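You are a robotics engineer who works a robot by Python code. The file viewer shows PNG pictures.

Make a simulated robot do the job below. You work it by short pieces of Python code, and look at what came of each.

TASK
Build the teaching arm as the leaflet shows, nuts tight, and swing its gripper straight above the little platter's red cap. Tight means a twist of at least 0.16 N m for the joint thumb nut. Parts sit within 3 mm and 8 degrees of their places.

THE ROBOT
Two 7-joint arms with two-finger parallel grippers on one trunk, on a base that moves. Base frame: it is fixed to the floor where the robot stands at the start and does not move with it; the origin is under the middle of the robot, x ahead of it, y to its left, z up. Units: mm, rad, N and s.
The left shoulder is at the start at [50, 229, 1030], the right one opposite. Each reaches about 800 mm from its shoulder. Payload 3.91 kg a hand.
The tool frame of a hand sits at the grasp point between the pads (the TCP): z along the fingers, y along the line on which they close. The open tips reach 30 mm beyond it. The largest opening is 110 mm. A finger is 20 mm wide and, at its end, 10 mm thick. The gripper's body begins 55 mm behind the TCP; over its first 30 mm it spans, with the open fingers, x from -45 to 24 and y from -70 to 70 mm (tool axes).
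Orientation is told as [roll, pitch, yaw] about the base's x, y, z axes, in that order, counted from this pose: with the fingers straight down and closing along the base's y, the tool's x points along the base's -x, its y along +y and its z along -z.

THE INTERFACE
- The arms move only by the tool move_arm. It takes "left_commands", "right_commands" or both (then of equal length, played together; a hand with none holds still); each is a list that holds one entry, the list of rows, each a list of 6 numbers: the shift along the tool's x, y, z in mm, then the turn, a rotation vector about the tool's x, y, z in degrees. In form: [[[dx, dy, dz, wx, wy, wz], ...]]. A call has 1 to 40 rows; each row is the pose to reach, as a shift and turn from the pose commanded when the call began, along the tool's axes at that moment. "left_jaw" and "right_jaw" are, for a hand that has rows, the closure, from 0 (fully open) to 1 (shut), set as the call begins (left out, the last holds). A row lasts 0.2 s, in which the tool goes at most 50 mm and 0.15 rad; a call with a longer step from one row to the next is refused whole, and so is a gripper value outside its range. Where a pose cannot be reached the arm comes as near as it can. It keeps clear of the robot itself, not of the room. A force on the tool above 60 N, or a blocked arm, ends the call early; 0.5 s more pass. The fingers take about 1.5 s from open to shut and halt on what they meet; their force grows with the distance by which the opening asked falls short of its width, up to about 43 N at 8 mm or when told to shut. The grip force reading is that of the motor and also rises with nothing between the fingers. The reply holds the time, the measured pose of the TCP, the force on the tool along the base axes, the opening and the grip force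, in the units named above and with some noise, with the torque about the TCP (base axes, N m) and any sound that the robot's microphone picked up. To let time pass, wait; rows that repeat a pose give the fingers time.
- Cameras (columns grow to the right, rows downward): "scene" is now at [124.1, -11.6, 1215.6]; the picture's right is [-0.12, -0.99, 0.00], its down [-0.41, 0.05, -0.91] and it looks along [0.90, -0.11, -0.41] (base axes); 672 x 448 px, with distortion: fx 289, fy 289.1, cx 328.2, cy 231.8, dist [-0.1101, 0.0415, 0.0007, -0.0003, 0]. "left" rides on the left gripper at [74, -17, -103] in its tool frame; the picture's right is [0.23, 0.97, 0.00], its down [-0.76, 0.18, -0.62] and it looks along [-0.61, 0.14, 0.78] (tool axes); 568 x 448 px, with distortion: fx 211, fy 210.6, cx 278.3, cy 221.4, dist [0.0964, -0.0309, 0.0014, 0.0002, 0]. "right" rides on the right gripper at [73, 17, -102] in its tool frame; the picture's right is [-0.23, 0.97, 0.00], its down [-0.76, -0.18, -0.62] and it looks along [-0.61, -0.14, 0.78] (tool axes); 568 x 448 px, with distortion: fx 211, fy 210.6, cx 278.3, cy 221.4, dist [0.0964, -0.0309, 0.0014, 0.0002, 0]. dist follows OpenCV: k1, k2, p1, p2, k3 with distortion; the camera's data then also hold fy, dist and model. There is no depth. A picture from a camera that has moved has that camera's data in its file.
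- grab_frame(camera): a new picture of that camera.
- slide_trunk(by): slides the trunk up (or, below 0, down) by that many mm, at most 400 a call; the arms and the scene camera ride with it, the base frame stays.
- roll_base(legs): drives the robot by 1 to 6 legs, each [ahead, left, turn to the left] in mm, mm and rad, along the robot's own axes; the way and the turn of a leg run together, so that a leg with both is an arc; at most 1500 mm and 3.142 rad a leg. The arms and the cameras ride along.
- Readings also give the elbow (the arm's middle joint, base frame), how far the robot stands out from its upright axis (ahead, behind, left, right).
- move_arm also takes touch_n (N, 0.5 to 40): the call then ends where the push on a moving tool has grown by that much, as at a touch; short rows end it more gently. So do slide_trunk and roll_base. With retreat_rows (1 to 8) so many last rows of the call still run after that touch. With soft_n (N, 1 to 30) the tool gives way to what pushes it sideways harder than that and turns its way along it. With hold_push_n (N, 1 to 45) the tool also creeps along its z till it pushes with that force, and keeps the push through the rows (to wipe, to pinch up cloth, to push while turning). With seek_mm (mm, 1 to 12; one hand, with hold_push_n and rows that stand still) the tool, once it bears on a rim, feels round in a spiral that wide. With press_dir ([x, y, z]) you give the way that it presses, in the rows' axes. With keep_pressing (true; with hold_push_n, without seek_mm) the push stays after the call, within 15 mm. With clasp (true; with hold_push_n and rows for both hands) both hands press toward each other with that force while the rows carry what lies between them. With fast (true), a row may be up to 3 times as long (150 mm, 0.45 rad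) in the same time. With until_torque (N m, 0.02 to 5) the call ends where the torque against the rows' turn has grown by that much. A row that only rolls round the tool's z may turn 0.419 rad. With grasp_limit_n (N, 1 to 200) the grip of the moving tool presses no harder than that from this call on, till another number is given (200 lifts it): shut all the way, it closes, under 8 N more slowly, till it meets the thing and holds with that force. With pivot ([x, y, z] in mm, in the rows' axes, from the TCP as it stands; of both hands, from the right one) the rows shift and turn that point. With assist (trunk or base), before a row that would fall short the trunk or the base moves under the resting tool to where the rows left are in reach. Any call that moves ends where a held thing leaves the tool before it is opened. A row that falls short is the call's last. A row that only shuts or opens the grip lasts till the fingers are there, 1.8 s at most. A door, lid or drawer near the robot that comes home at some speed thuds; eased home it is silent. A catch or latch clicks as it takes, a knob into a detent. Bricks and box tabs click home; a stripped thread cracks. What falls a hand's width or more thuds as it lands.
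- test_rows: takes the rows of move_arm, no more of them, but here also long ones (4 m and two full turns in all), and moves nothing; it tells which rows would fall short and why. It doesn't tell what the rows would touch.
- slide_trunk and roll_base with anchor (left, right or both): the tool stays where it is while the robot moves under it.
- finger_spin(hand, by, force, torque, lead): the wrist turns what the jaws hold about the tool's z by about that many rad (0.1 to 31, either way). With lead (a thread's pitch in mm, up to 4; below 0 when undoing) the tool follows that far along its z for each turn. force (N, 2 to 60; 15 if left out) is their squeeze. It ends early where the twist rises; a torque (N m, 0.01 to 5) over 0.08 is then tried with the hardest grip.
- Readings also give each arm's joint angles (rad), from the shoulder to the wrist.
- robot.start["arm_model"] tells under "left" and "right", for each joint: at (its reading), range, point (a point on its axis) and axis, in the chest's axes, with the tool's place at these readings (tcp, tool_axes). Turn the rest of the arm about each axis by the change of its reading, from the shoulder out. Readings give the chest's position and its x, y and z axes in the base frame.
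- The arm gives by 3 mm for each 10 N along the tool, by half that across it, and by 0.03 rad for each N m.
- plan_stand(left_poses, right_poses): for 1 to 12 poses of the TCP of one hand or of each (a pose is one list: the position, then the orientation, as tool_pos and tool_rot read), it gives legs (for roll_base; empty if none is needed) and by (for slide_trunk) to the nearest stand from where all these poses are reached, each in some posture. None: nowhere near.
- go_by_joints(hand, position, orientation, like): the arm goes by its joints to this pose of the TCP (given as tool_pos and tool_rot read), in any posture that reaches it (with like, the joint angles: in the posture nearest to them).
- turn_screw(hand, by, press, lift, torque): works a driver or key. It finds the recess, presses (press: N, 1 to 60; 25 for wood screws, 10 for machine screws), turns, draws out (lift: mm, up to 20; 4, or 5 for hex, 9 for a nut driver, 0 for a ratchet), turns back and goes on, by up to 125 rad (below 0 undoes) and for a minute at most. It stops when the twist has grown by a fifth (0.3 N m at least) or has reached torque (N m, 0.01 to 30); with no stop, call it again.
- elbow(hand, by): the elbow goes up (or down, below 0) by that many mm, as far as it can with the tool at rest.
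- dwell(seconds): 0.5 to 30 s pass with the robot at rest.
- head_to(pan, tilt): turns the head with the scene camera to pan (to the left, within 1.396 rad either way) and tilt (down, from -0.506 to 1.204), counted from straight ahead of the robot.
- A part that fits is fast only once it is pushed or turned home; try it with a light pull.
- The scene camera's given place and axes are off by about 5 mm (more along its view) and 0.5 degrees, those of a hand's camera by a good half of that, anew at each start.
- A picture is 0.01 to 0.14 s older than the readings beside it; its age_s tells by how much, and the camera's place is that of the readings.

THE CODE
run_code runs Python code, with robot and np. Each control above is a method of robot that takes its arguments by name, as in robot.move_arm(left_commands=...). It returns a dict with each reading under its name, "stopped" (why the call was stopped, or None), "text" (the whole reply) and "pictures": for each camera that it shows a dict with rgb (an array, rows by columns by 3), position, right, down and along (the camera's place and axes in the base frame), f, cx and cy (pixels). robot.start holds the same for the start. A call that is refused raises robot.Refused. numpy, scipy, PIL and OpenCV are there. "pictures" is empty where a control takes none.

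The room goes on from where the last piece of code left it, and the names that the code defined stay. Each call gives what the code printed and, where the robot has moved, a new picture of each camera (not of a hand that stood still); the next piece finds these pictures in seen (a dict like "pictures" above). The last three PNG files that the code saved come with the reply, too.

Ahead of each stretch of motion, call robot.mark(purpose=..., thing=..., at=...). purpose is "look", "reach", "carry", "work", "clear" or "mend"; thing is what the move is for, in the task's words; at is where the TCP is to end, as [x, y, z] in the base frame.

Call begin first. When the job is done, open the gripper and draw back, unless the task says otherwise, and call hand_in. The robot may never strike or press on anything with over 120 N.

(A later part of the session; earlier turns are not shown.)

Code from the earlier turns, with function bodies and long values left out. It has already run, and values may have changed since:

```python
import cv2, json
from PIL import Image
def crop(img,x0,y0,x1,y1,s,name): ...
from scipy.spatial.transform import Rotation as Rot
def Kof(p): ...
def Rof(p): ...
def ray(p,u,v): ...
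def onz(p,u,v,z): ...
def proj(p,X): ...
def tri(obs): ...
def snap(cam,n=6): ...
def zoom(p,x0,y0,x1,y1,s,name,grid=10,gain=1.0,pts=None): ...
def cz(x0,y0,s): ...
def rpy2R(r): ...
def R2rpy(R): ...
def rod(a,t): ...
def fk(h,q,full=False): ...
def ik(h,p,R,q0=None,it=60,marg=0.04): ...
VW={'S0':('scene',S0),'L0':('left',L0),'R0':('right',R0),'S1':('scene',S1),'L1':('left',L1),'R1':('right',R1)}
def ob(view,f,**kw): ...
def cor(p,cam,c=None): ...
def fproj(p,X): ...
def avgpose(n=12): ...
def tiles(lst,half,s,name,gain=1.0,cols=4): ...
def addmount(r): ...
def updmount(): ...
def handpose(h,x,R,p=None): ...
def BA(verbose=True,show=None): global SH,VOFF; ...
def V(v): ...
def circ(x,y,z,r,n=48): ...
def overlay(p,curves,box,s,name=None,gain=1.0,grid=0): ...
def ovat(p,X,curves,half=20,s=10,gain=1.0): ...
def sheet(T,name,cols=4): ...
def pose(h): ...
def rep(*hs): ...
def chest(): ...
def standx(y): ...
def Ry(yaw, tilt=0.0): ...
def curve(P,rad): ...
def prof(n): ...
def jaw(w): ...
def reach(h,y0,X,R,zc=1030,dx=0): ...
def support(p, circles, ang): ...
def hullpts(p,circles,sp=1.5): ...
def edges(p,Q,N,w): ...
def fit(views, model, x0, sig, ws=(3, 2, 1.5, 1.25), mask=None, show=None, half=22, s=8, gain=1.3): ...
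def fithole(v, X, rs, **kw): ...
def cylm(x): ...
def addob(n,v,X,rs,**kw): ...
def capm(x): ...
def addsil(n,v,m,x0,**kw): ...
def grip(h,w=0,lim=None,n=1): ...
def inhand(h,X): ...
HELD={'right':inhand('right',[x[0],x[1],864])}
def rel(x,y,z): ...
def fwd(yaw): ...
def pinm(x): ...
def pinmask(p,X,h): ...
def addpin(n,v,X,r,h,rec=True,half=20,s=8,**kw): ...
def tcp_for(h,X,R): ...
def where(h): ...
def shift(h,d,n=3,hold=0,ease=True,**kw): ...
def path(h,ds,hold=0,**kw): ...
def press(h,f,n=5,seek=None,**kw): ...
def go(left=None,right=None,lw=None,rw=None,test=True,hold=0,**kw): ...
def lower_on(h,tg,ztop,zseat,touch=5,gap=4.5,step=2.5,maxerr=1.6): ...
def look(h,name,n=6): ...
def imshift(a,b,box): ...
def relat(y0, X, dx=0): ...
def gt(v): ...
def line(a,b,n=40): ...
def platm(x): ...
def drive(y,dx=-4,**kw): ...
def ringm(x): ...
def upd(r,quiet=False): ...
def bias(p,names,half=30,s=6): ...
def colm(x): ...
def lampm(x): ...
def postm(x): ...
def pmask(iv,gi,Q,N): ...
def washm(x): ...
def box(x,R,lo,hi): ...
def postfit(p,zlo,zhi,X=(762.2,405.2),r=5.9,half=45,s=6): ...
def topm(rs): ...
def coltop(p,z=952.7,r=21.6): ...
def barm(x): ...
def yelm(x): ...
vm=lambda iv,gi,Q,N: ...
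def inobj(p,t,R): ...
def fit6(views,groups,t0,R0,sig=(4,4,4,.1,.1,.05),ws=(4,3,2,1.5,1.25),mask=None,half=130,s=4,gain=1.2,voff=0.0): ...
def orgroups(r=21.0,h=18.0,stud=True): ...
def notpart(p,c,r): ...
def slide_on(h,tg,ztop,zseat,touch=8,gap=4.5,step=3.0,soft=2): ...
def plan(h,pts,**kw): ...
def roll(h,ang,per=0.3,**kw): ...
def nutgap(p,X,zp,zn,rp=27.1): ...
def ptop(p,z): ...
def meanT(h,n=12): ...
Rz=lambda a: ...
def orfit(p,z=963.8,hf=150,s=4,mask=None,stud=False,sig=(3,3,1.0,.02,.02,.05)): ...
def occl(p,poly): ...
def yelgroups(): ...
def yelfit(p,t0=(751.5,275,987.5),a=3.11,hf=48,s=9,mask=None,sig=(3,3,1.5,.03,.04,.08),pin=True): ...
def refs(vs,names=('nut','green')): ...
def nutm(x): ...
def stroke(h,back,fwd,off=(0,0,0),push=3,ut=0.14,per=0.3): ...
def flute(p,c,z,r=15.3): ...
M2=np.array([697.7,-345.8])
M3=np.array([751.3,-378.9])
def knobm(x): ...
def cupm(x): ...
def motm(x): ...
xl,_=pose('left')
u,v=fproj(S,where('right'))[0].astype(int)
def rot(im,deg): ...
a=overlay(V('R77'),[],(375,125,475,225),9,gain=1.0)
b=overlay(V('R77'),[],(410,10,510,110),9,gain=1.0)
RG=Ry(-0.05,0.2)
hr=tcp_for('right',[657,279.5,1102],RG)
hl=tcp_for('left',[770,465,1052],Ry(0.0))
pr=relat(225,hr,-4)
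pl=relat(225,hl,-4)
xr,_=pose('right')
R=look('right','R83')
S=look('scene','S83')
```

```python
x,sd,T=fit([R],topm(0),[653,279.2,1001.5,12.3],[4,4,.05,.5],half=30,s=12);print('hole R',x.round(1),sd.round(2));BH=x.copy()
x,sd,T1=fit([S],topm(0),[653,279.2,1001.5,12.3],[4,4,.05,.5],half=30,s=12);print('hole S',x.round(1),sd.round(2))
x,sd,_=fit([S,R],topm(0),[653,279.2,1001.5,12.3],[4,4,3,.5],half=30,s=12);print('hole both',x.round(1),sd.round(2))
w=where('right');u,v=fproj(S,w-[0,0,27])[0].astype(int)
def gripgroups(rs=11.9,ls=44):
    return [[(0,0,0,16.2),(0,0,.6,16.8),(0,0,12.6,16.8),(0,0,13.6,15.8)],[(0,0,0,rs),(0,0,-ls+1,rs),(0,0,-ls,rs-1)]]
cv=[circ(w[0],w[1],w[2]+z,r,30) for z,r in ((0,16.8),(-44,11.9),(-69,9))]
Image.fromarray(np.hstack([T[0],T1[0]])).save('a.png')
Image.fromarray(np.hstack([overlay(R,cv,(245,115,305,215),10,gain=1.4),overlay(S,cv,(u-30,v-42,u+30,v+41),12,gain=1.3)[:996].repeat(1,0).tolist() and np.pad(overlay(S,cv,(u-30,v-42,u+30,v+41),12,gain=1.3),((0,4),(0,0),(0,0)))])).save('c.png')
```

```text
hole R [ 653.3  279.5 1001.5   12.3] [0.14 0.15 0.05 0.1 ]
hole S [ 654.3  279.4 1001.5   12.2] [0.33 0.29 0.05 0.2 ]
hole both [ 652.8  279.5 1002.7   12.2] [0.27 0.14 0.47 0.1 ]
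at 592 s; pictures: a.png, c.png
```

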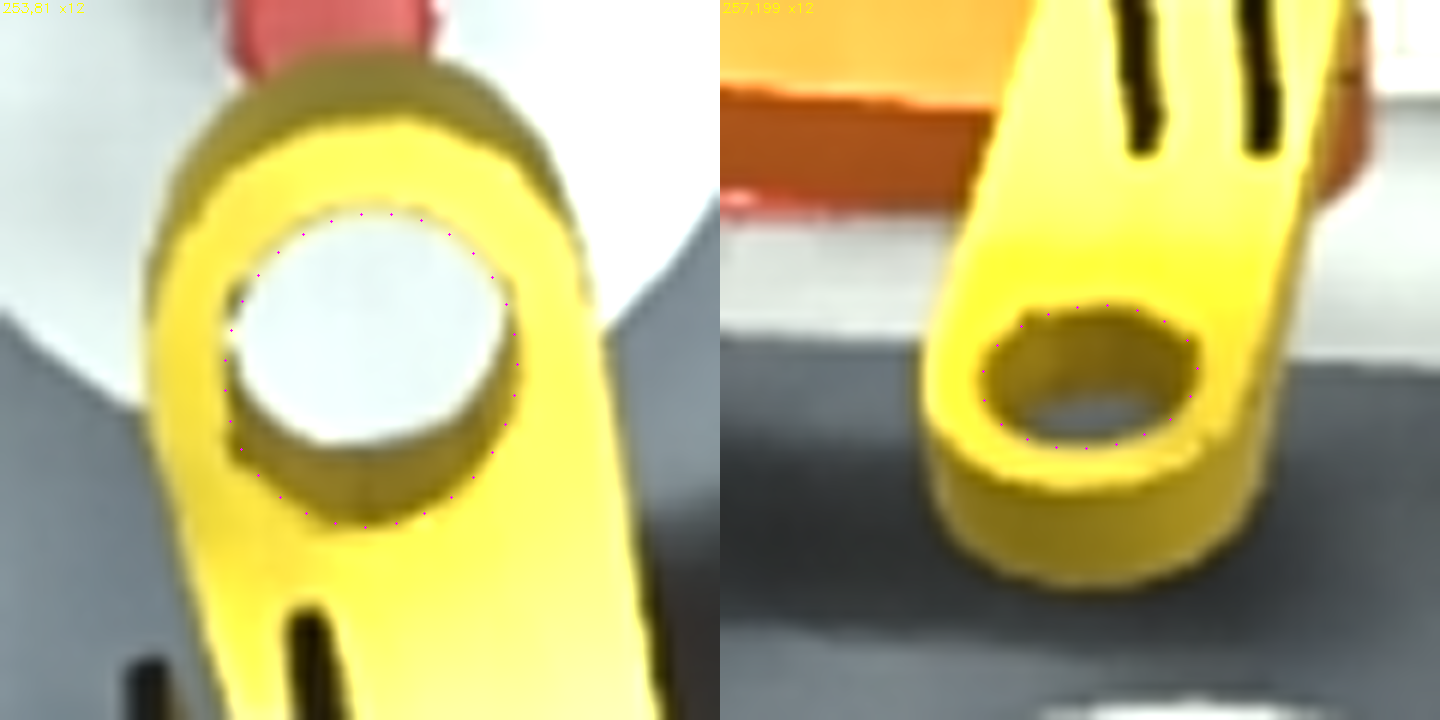

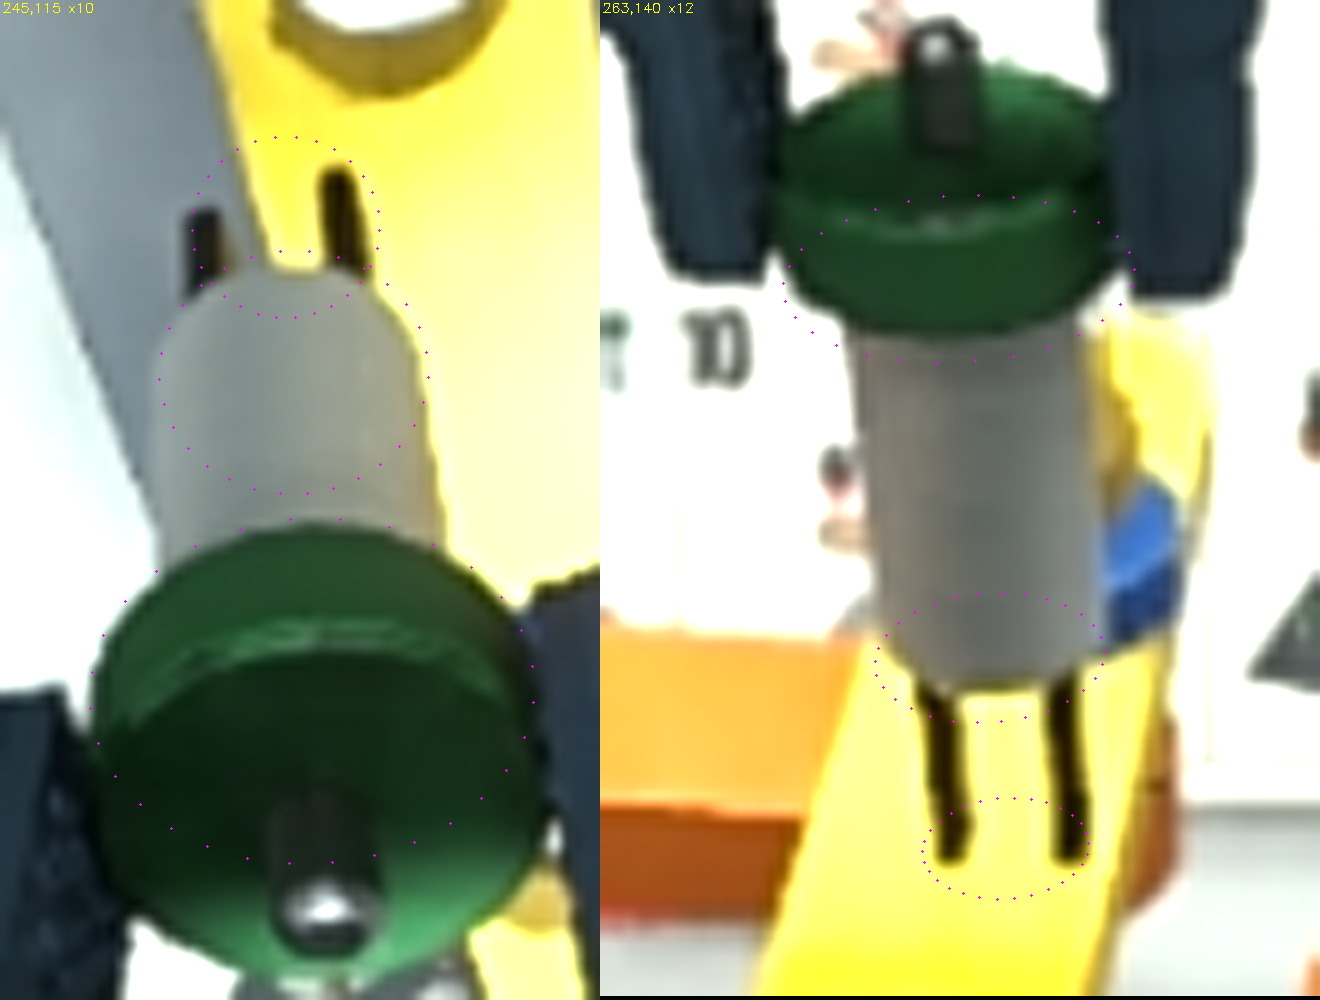

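```python
pa=[(245+20.4-.5,115+22.0-.5),(245+33.7-.5,115+17.8-.5)];pb=[(263+350/12-.5,140+852/12-.5),(263+470/12-.5,140+850/12-.5)]
A=[onz(R,*q,w[2]-69) for q in pa];B=[onz(S,*q,w[2]-69) for q in pb]
for n,P in (('R',A),('S',B)):
    d=P[1]-P[0] if n=='R' else P[0]-P[1];print(n,((P[0]+P[1])/2).round(1),'sep',np.linalg.norm(d).round(1),'dir',np.arctan2(d[1],d[0]).round(3))
print(tri([(R,*pa[0]),(S,*pb[1])]),tri([(R,*pa[1]),(S,*pb[0])]))
mk=lambda iv,gi,Q,N:np.ones(len(Q),bool) if gi==0 else ((Q[:,1]<168) if iv==0 else (Q[:,1]>168))
for ls in (41,42.5,44):
    t,Rg,sd,T,vo=fit6([R,S],gripgroups(11.9,ls),w,np.eye(3),sig=(2,2,2,.04,.04,.001),half=42,s=10,mask=mk,voff=2.0)
    print(ls,'knob',t.round(1),'axis',Rg[:,2].round(3),'shank end',(t+Rg@[0,0,-ls]).round(1),sd.round(3),vo.round(1))
Image.fromarray(np.hstack(T)).save('a.png');print(w.round(1))
```

```text
R [ 656.2  265.2 1031.3] sep 13.2 dir 1.566
S [ 658.9  265.  1031.3] sep 13.0 dir 1.623
(array([ 655.04845226,  258.51927815, 1034.13809514]), [0.6, 0.6]) (array([ 655.47408482,  271.51412785, 1033.34638926]), [0.5, 0.5])
41 knob [ 659.   265.8 1101. ] axis [0.034 0.008 0.999] shank end [ 657.6  265.5 1060.1] [0.29  0.102 0.381 0.003 0.005 0.001] [-0.   0.  -0.  -0.1 -0.8  0.9]
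42.5 knob [ 659.4  265.7 1100.7] axis [0.018 0.014 1.   ] shank end [ 658.6  265.1 1058.2] [0.293 0.094 0.383 0.004 0.005 0.001] [-0.   0.   0.   1.6 -0.2  0.3]
44 knob [ 659.7  265.7 1100.4] axis [0.001 0.019 1.   ] shank end [ 659.7  264.8 1056.4] [0.3   0.095 0.394 0.003 0.005 0.001] [-0.  -0.   0.   3.   0.4 -0.2]
[ 659.6  265.6 1100.3]
at 592 s; pictures: a.png
```

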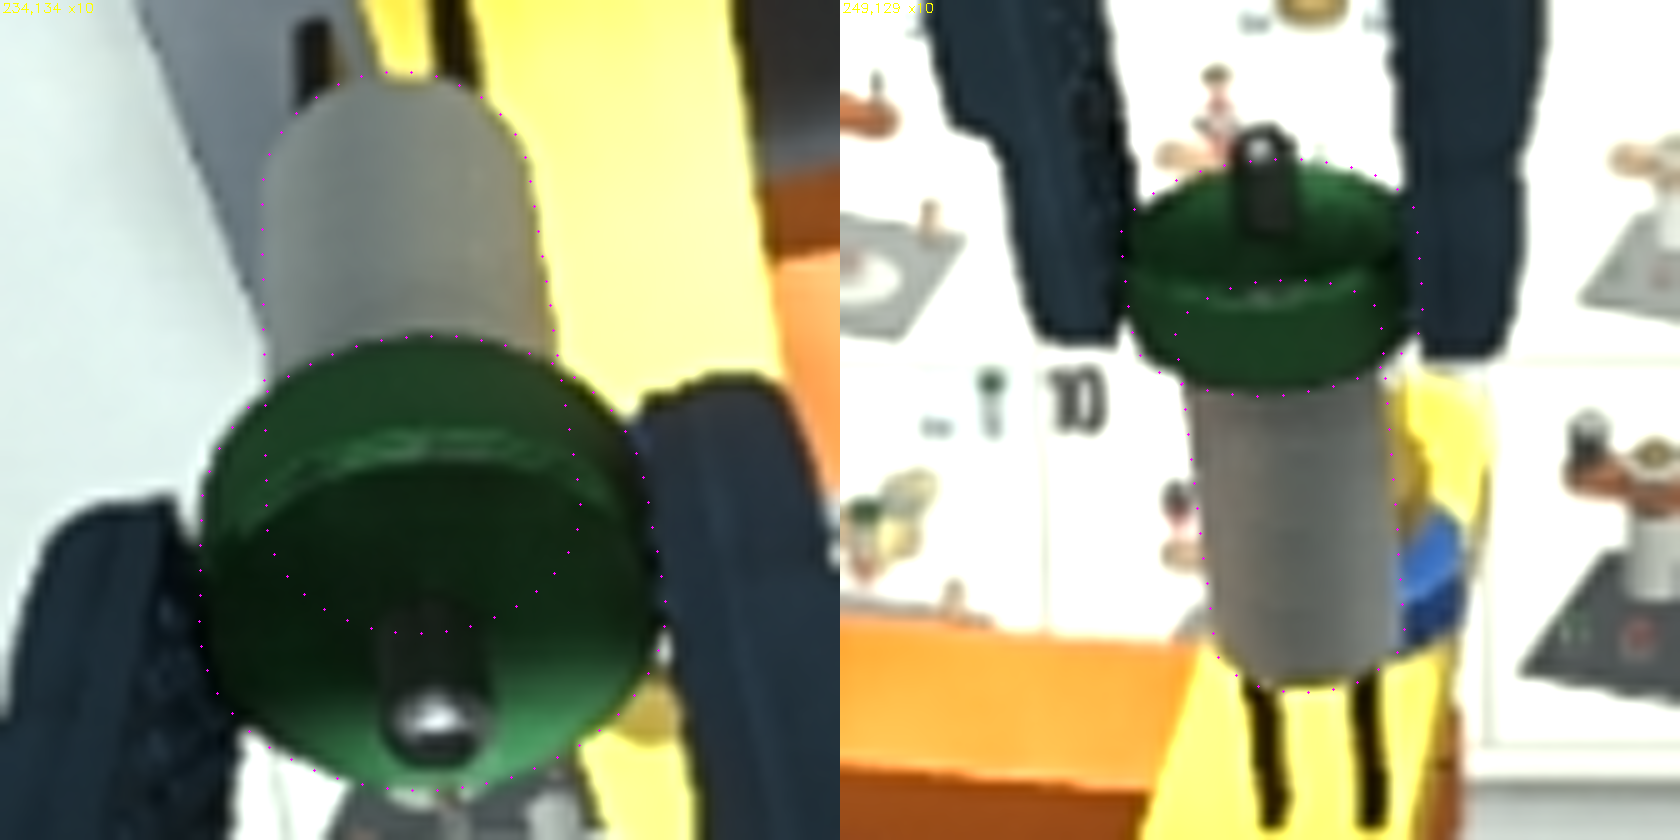

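```python
xr,Rr=pose('right');ax=np.array([0.038,0.010,1]);ax/=np.linalg.norm(ax);at=np.array([-0.004,-0.012,1]);at/=np.linalg.norm(at)
KN=inhand('right',[659.1,265.8,1101.0]);GAX=Rr.T@ax;HELD['right']=KN-41.5*GAX
RG=Rz(-0.05)@Rot.from_rotvec(np.cross(ax,at)).as_matrix()@Rr
tg=tcp_for('right',[653.1,279.5,1009],RG);print(tg)
robot.mark(purpose='carry',thing='gripper part into the big hole',at=[float(tg[0]),float(tg[1]),float(tg[2]-48)])
go(right=dict(pts=[tg+[0,0,34],tg],R=RG,step=9,rad=10,turn=(0,0.45)))
R=look('right','R84');S=look('scene','S84')
w=where('right');u,v=fproj(S,w)[0].astype(int)
Image.fromarray(np.hstack([overlay(R,[circ(653.1,279.5,1002,12.3,30),circ(*w,11.9,30)],(245,115,305,185),12,gain=1.2),overlay(S,[circ(653.1,279.5,1002,12.3,30),circ(*w,11.9,30)],(u-30,v-30,u+30,v+40),12,gain=1.1)])).save('c.png')
```

```text
[ 646.0271256   279.62260904 1083.85028181]
R [646.0, 278.6, 1084.6] [0.029, -0.242, -0.123] F [0.1, 0.1, -1.1] T [0.03, -0.03, 0.03] w 33.0 g 25.9 q [1.99, 0.02, -1.48, 1.56, -1.39, 1.65, -1.53] t 594.7
    right part at [ 652.9  278.8 1009.7]
at 595 s; pictures: scene, right, c.png
```

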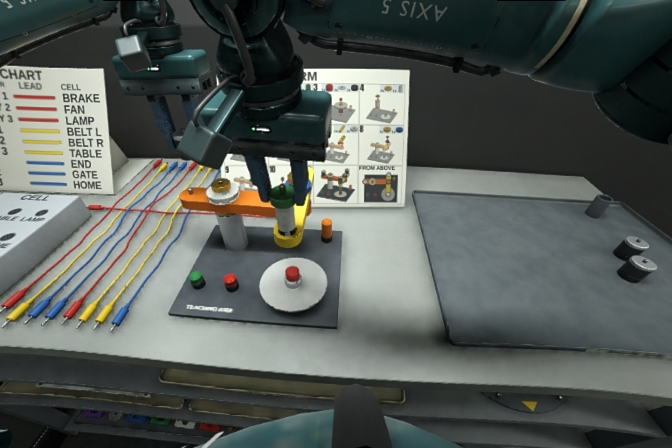

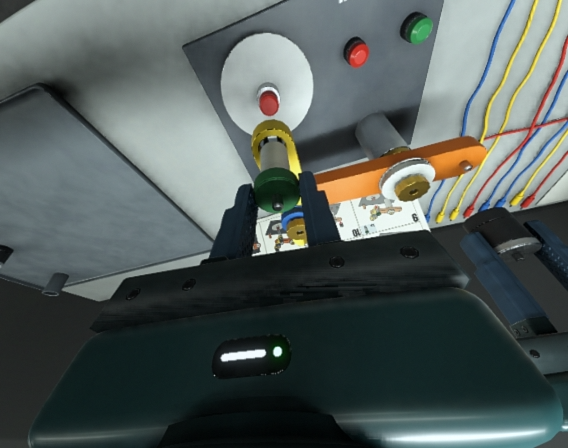

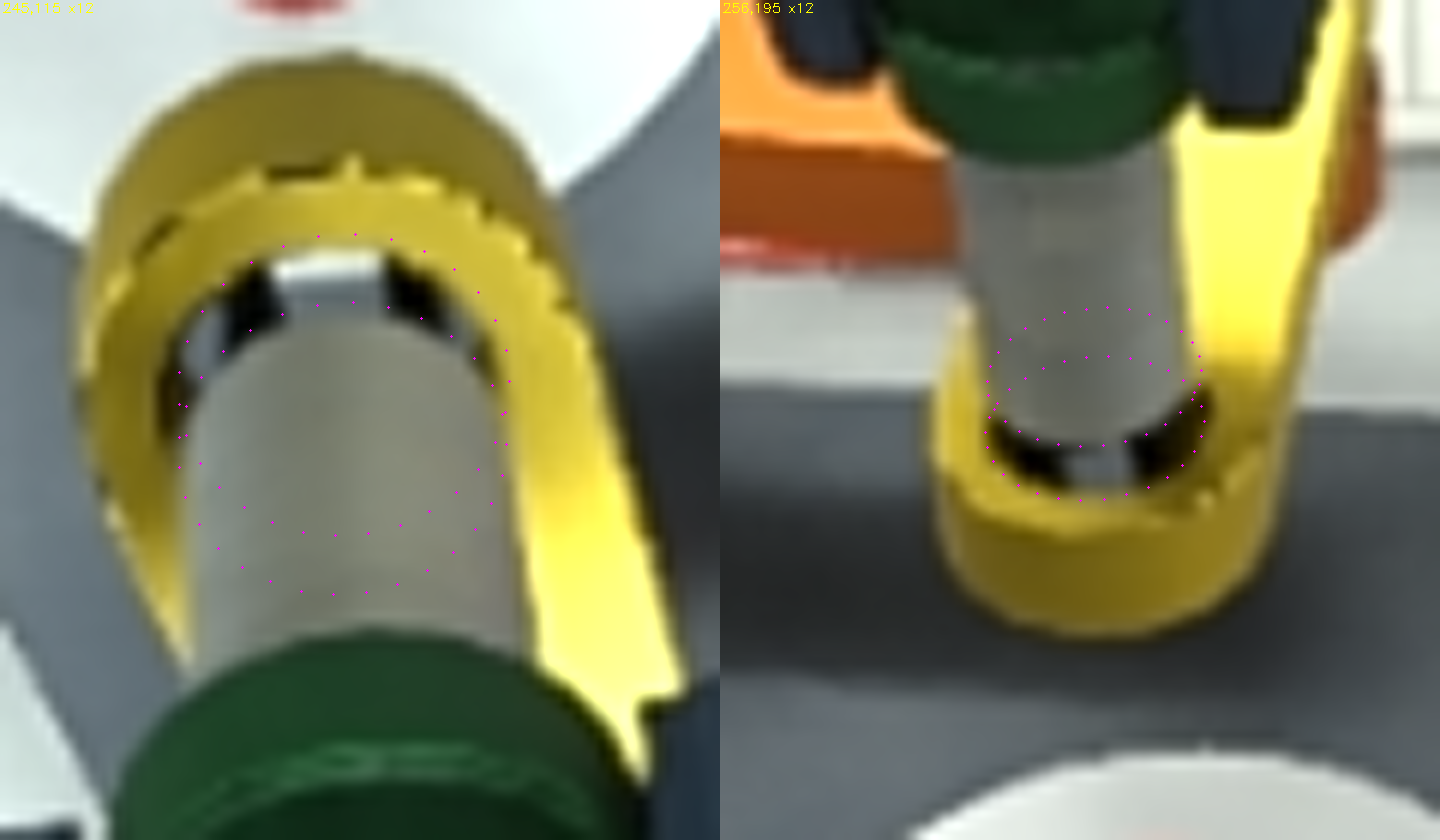

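```python
def endm(x): return [[(x[0],x[1],x[2],12.3)],[(x[0],x[1],x[2]-14,19.1),(x[0],x[1],x[2],19.1)]]
x,sd,T=fit([R],endm,[654,278.4,1002],[2,2,.05],half=30,s=12,mask=lambda iv,gi,Q,N:(N[:,1]<0.1)&((gi==1)|(Q[:,0]<285)));print('hole R',x.round(1),sd.round(2));BH=x.copy()
x,sd,T1=fit([S],endm,[654,278.4,1002],[2,2,.05],half=30,s=12,mask=lambda iv,gi,Q,N:N[:,1]>-0.1);print('hole S',x.round(1),sd.round(2))
xr,Rr=pose('right');ax=Rr@GAX;R0=Rot.from_rotvec(np.cross([0,0,1],ax)).as_matrix()
for p,m in ((R,lambda iv,gi,Q,N:np.ones(len(Q),bool) if gi==0 else (Q[:,1]<168)),(S,lambda iv,gi,Q,N:np.ones(len(Q),bool) if gi==0 else (Q[:,1]>210))):
    t,Rg,sd,T2,vo=fit6([p],gripgroups(11.9,41.5),xr+Rr@KN,R0,sig=(2,2,.05,.02,.01,.001),half=42,s=10,mask=m);print('knob',t.round(1),'axis',Rg[:,2].round(3),'shank end',(t+Rg@[0,0,-41.5]).round(1))
Image.fromarray(np.hstack([T[0],T1[0]])).save('a.png')
```

```text
hole R [ 654.2  278.4 1002. ] [0.11 0.12 0.05]
hole S [ 653.1  278.9 1002. ] [0.29 0.21 0.05]
knob [ 652.8  278.2 1051.2] axis [-0.01  -0.018  1.   ] shank end [ 653.2  278.9 1009.7]
knob [ 652.5  279.1 1051.2] axis [ 0.004 -0.012  1.   ] shank end [ 652.4  279.6 1009.8]
at 595 s; pictures: a.png
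```

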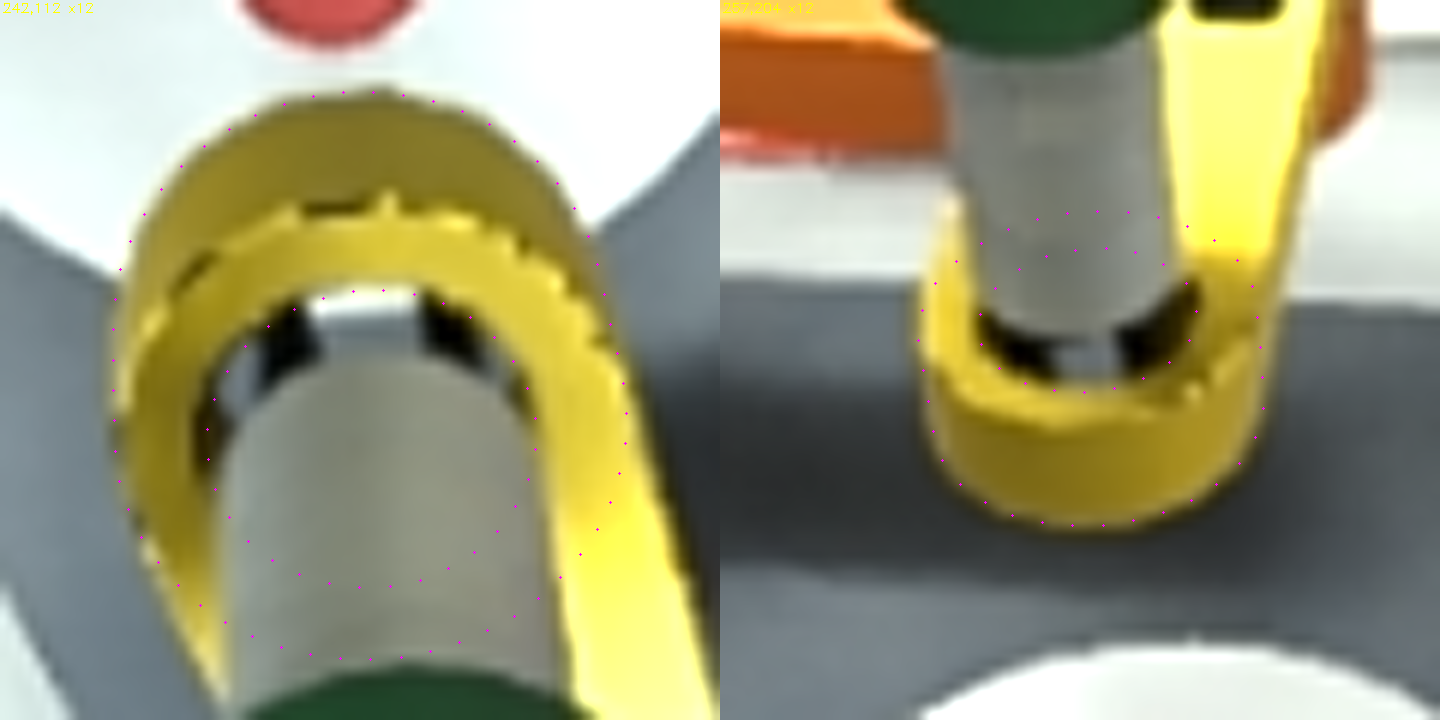

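```python
e=np.array([0.8,-0.6,0]);ds=[e+[0,0.012*z,-z] for z in np.r_[2,4,6,8,10,np.arange(13,57,3.5)]]
path('right',ds,touch_n=5)
print('knob bottom',(pose('right')[0]+pose('right')[1]@KN).round(1))
R=look('right','R85');S=look('scene','S85')
Image.fromarray(np.hstack([overlay(R,[],(235,115,315,225),8,gain=1.3),overlay(S,[],(248,190,328,300),8,gain=1.1)])).save('c.png')
```

```text
!! stopped in row 18 (right hand): the force on the tool changed by as much as was asked; the commanded pose now lies on the row's line, as far along as the tool got []
R [646.8, 277.0, 1032.2] [0.03, -0.24, -0.124] F [0.4, -1.0, 1.3] T [-0.01, 0.0, 0.01] w 33.0 g 25.8 q [1.91, 0.04, -1.55, 1.64, -1.47, 1.57, -1.47] t 599.1
   part at [653.6 277.3 957.3]
knob bottom [653.6 276.6 998.8]
at 599 s; pictures: scene, right, c.png
```

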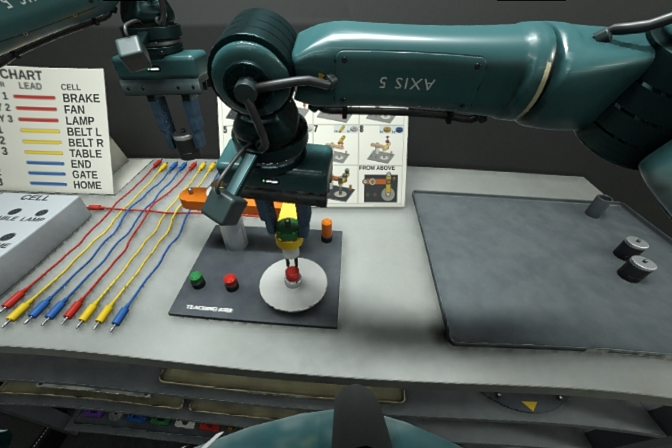

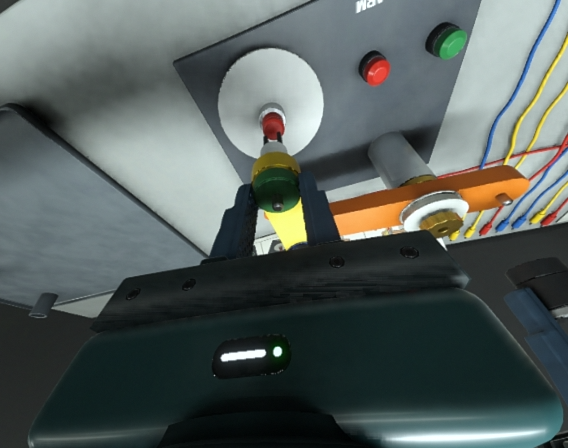

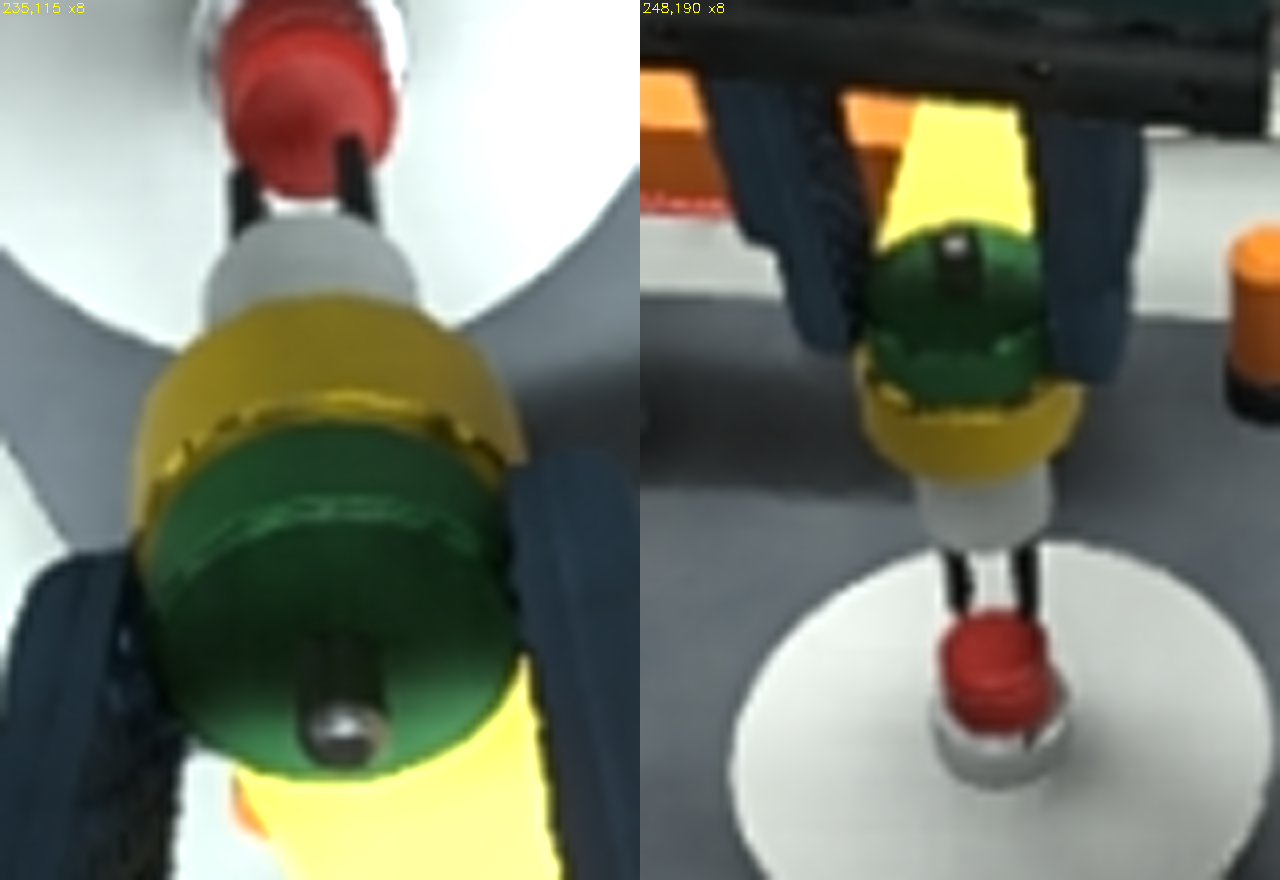

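```python
def gap(v):
    p=V(v);xr,Rr=pose('right');ax=Rr@GAX;R0=Rot.from_rotvec(np.cross([0,0,1],ax)).as_matrix();up=p['down'][2]<-0.7 and VW[v][0]=='scene'
    front=(lambda Q,N:N[:,1]>0.3) if VW[v][0]=='scene' else (lambda Q,N:N[:,1]<-0.3)
    t,Rg,sd,T2,vo=fit6([p],gripgroups(11.9,41.5),xr+Rr@KN,R0,sig=(2,2,.05,.01,.01,.001),half=42,s=10,mask=lambda iv,gi,Q,N:(abs(N[:,1])>.3) if gi==0 else front(Q,N))
    m=lambda x:[[(*(t+Rg@[0,0,-x[0]-14]),19.1),(*(t+Rg@[0,0,-x[0]-1]),19.1)]]
    x,sd,T=fit([p],m,[0.5],[3],half=42,s=10,mask=lambda iv,gi,Q,N:front(Q,N));print(v,'knob',t.round(1),'gap',x.round(2),sd.round(2));return T[0]
a=gap('R85');b=gap('S85');Image.fromarray(np.hstack([a,b])).save('a.png')
robot.mark(purpose='work',thing='gripper part',at=[646.8,277,1030])
r=press('right',11,n=7)
print([l for l in r['text'].split('\n') if 'sound' in l or 'hear' in l or 'snap' in l or 'click' in l])
R=look('right','R86');S=look('scene','S86');a=gap('R86');b=gap('S86');Image.fromarray(np.hstack([a,b])).save('b.png')
```

```text
R85 knob [653.5 276.7 998.8] gap [0.36] [0.19]
S85 knob [651.5 277.1 998.8] gap [-0.32] [0.34]
R [645.5, 277.9, 1027.7] [0.03, -0.246, -0.126] F [-0.5, 0.2, 9.0] T [0.13, -0.02, 0.05] w 33.0 g 26.1 q [1.9, 0.04, -1.56, 1.65, -1.48, 1.56, -1.47] t 600.7
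   part at [652.8 278.2 952.9]
[]
R86 knob [652.4 277.6 994.4] gap [0.32] [0.2]
S86 knob [651.5 278.1 994.4] gap [-1.13] [0.37]
at 601 s; pictures: scene, right, a.png, b.png
```

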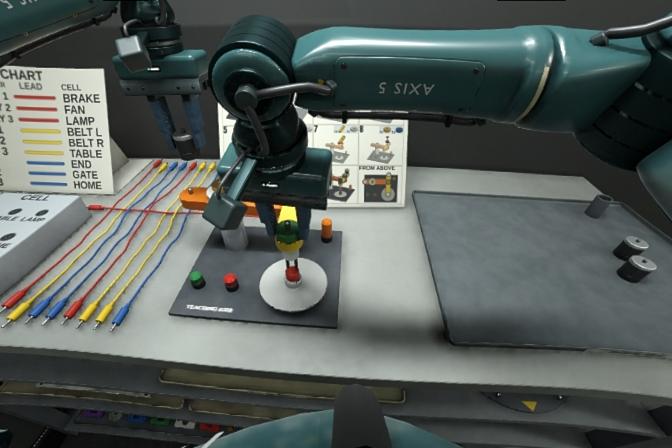

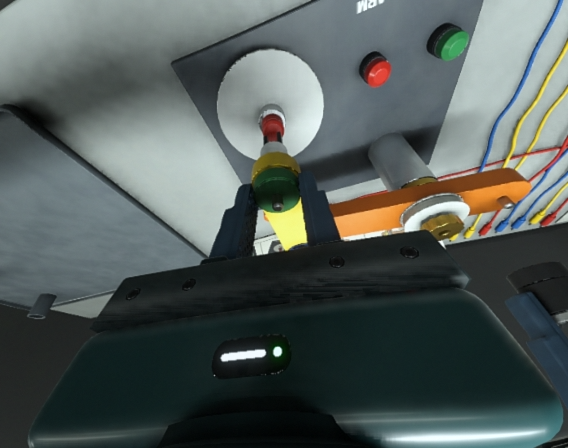

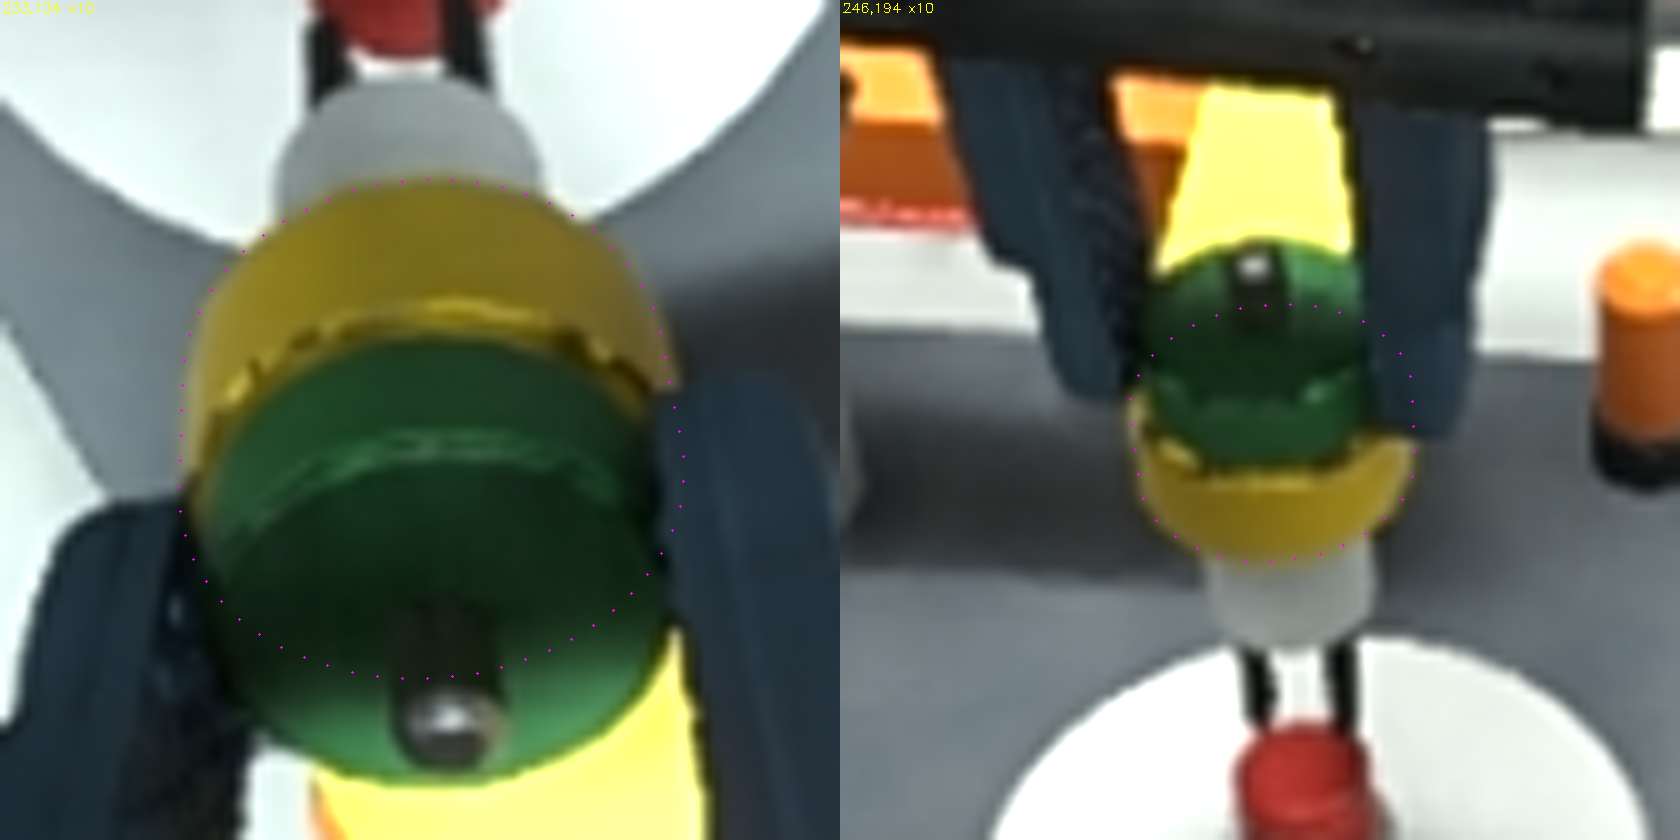

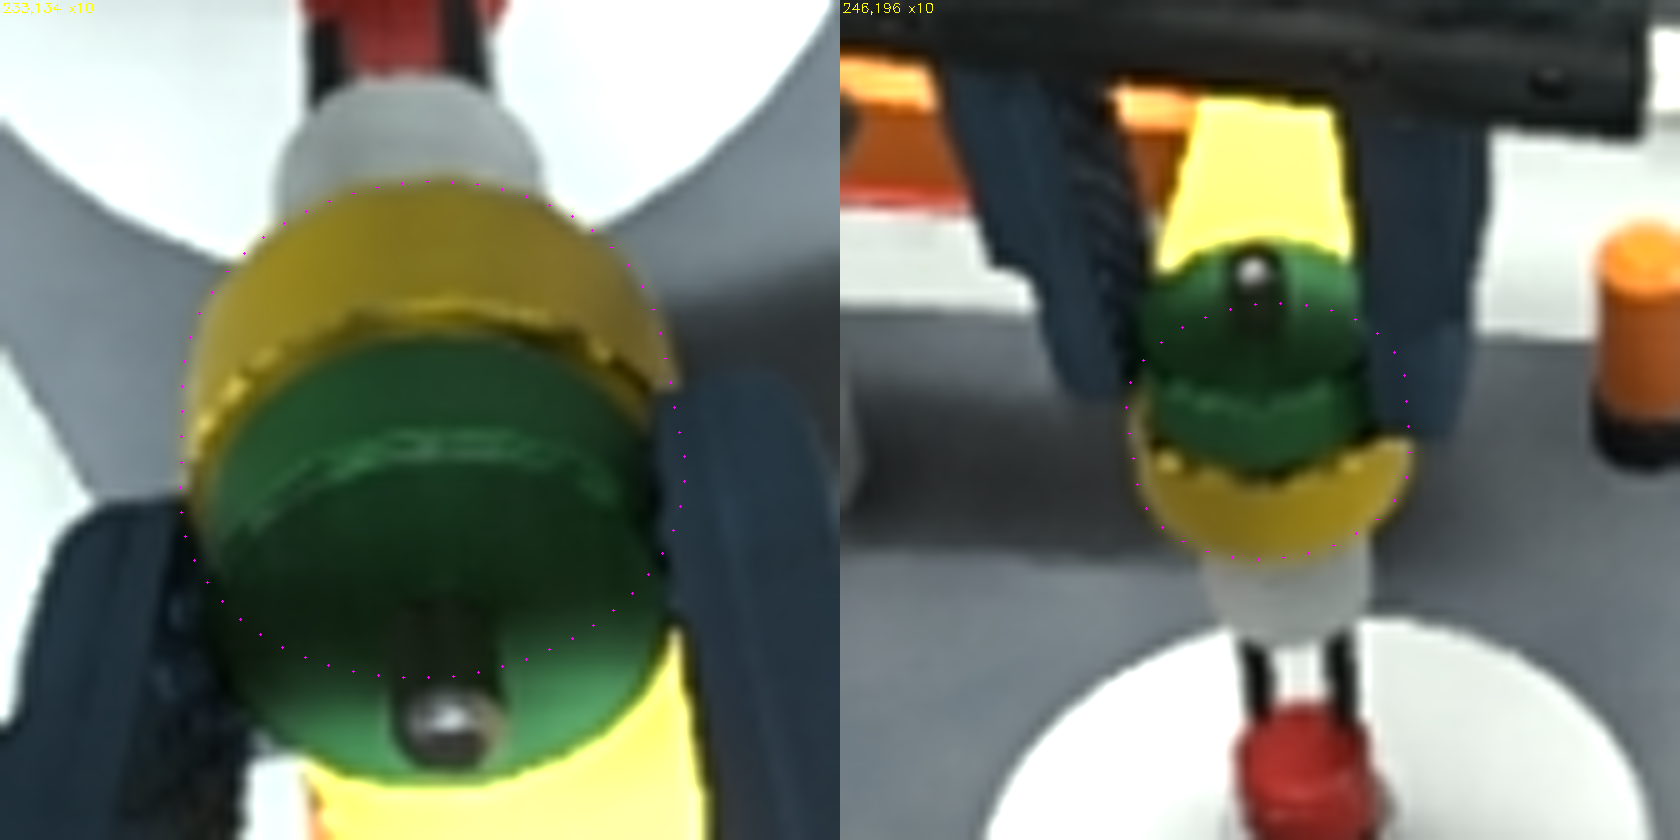

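```python
robot.mark(purpose='clear',thing='gripper part',at=[645,278,1080])
shift('right',[1.0,0.5,9.0],n=3)
grip('right',48);HELD['right']=None
c,Rc=chest()
def reach2(h,X,R):
    c,Rc=chest();q,e=ik(h,Rc.T@(np.array(X,float)-c),Rc.T@R,it=150);return round(float(e),1),round(float(q[6]),2)
for tl in (0.1,0.15,0.2,0.25,0.3):
    print(tl,'m3',[reach2('right',np.array([*M3,z])-Ry(-0.66,tl)[:,2]*15,Ry(-0.66,tl)) for z in (895,960)],'tail',[reach2('right',np.array([812,272,z])-Ry(0.35,tl)[:,2]*15,Ry(0.35,tl)) for z in (1030,1095)])
print('m2',[reach2('right',[*M2,z],Ry(-0.66)) for z in (910,970)],[reach2('right',[*M2,z],Ry(-0.66,.1)) for z in (910,970)])
```

```text
R [647.0, 277.5, 1033.0] [0.023, -0.245, -0.124] F [-0.2, -0.1, -0.1] T [-0.03, -0.04, -0.04] w 33.0 g 25.9 q [1.91, 0.03, -1.55, 1.63, -1.47, 1.58, -1.48] t 601.7
   part at [654.1 277.3 958.2]
R [647.0, 277.5, 1033.2] [0.023, -0.245, -0.124] F [0.9, 0.7, -0.2] T [0.01, 0.01, 0.01] w 48.0 g 0.0 q [1.91, 0.03, -1.55, 1.63, -1.47, 1.58, -1.48] t 602.3
0.1 m3 [(0.0, -2.72), (0.2, -2.74)] tail [(0.0, -2.7), (4.4, -2.83)]
0.15 m3 [(0.2, -2.67), (0.1, -2.69)] tail [(0.1, -2.64), (0.1, -2.77)]
0.2 m3 [(0.1, -2.62), (0.0, -2.64)] tail [(0.0, -2.58), (0.2, -2.68)]
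0.25 m3 [(0.1, -2.58), (0.0, -2.6)] tail [(0.0, -2.53), (0.0, -2.62)]
0.3 m3 [(0.0, -2.53), (0.0, -2.56)] tail [(0.0, -2.48), (0.0, -2.57)]
m2 [(0.0, -2.57), (0.0, -2.58)] [(0.0, -2.5), (0.1, -2.52)]
at 602 s; pictures: scene, right
```

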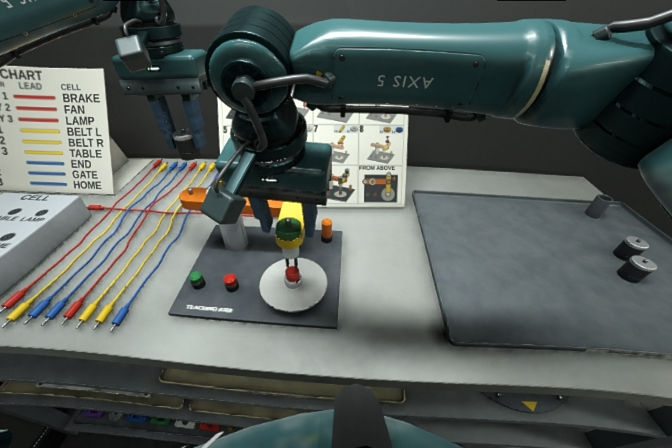

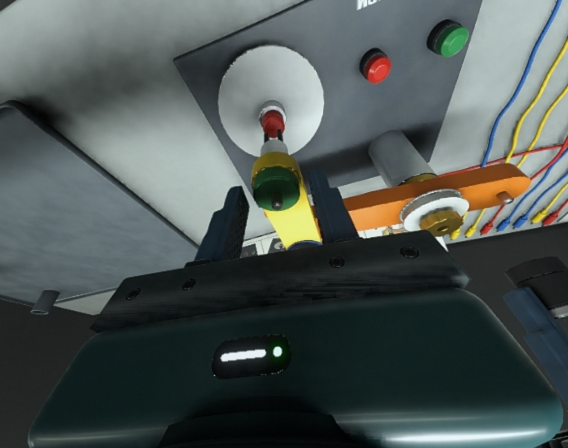

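```python
L=look('left','L87');S=look('scene','S87');R=look('right','R87')
t,Ro,T=orfit(L,hf=125,s=5,mask=lambda iv,gi,Q,N:(Q[:,0]>105)&(gi!=1));Image.fromarray(T).save('a.png');print('tail pin base',(t+Ro@[-60,0,18]).round(1),'top',(t+Ro@[-60,0,28]).round(1))
P0=t+Ro@[-60,0,18]
x,sd,T1=fit([L],pinm,[P0[0],P0[1],P0[2],3.8,10],[3,3,.02,.3,.5],half=15,s=24);print('pin',x.round(1),sd.round(2));TP=x.copy()
w=where('left');x,sd,T3=fit([L],motm,[*w,16.3,40.8],[2,2,.5,.1,.3],half=36,s=10);print('motor L',x.round(1),sd.round(2),inhand('left',x[:3]).round(1),HELD['left'].round(1))
Image.fromarray(np.hstack([T1[0],T3[0]])).save('b.png')
```

```text
post [761.3 405.2 963.5] dir -1.639 axis [-0.011 -0.009  1.   ] stud base [752.4 276.7 980.2] shoulder [ 752.   276.4 1013.2] tip [ 751.9  276.3 1025.2] [0.3  0.33 0.93 0.01 0.01 0.  ]
tail pin base [765.2 464.9 982.1] top [765.1 464.8 992.1]
pin [764.8 464.9 982.1   3.4   9.9] [0.28 0.28 0.02 0.17 0.49]
motor L [ 776.1  449.8 1050.2   16.3   40.4] [0.26 0.09 0.42 0.08 0.24] [ 0.3 -0.2 46.5] [ 0.5 -0.5 46.1]
at 602 s; pictures: a.png, b.png
```

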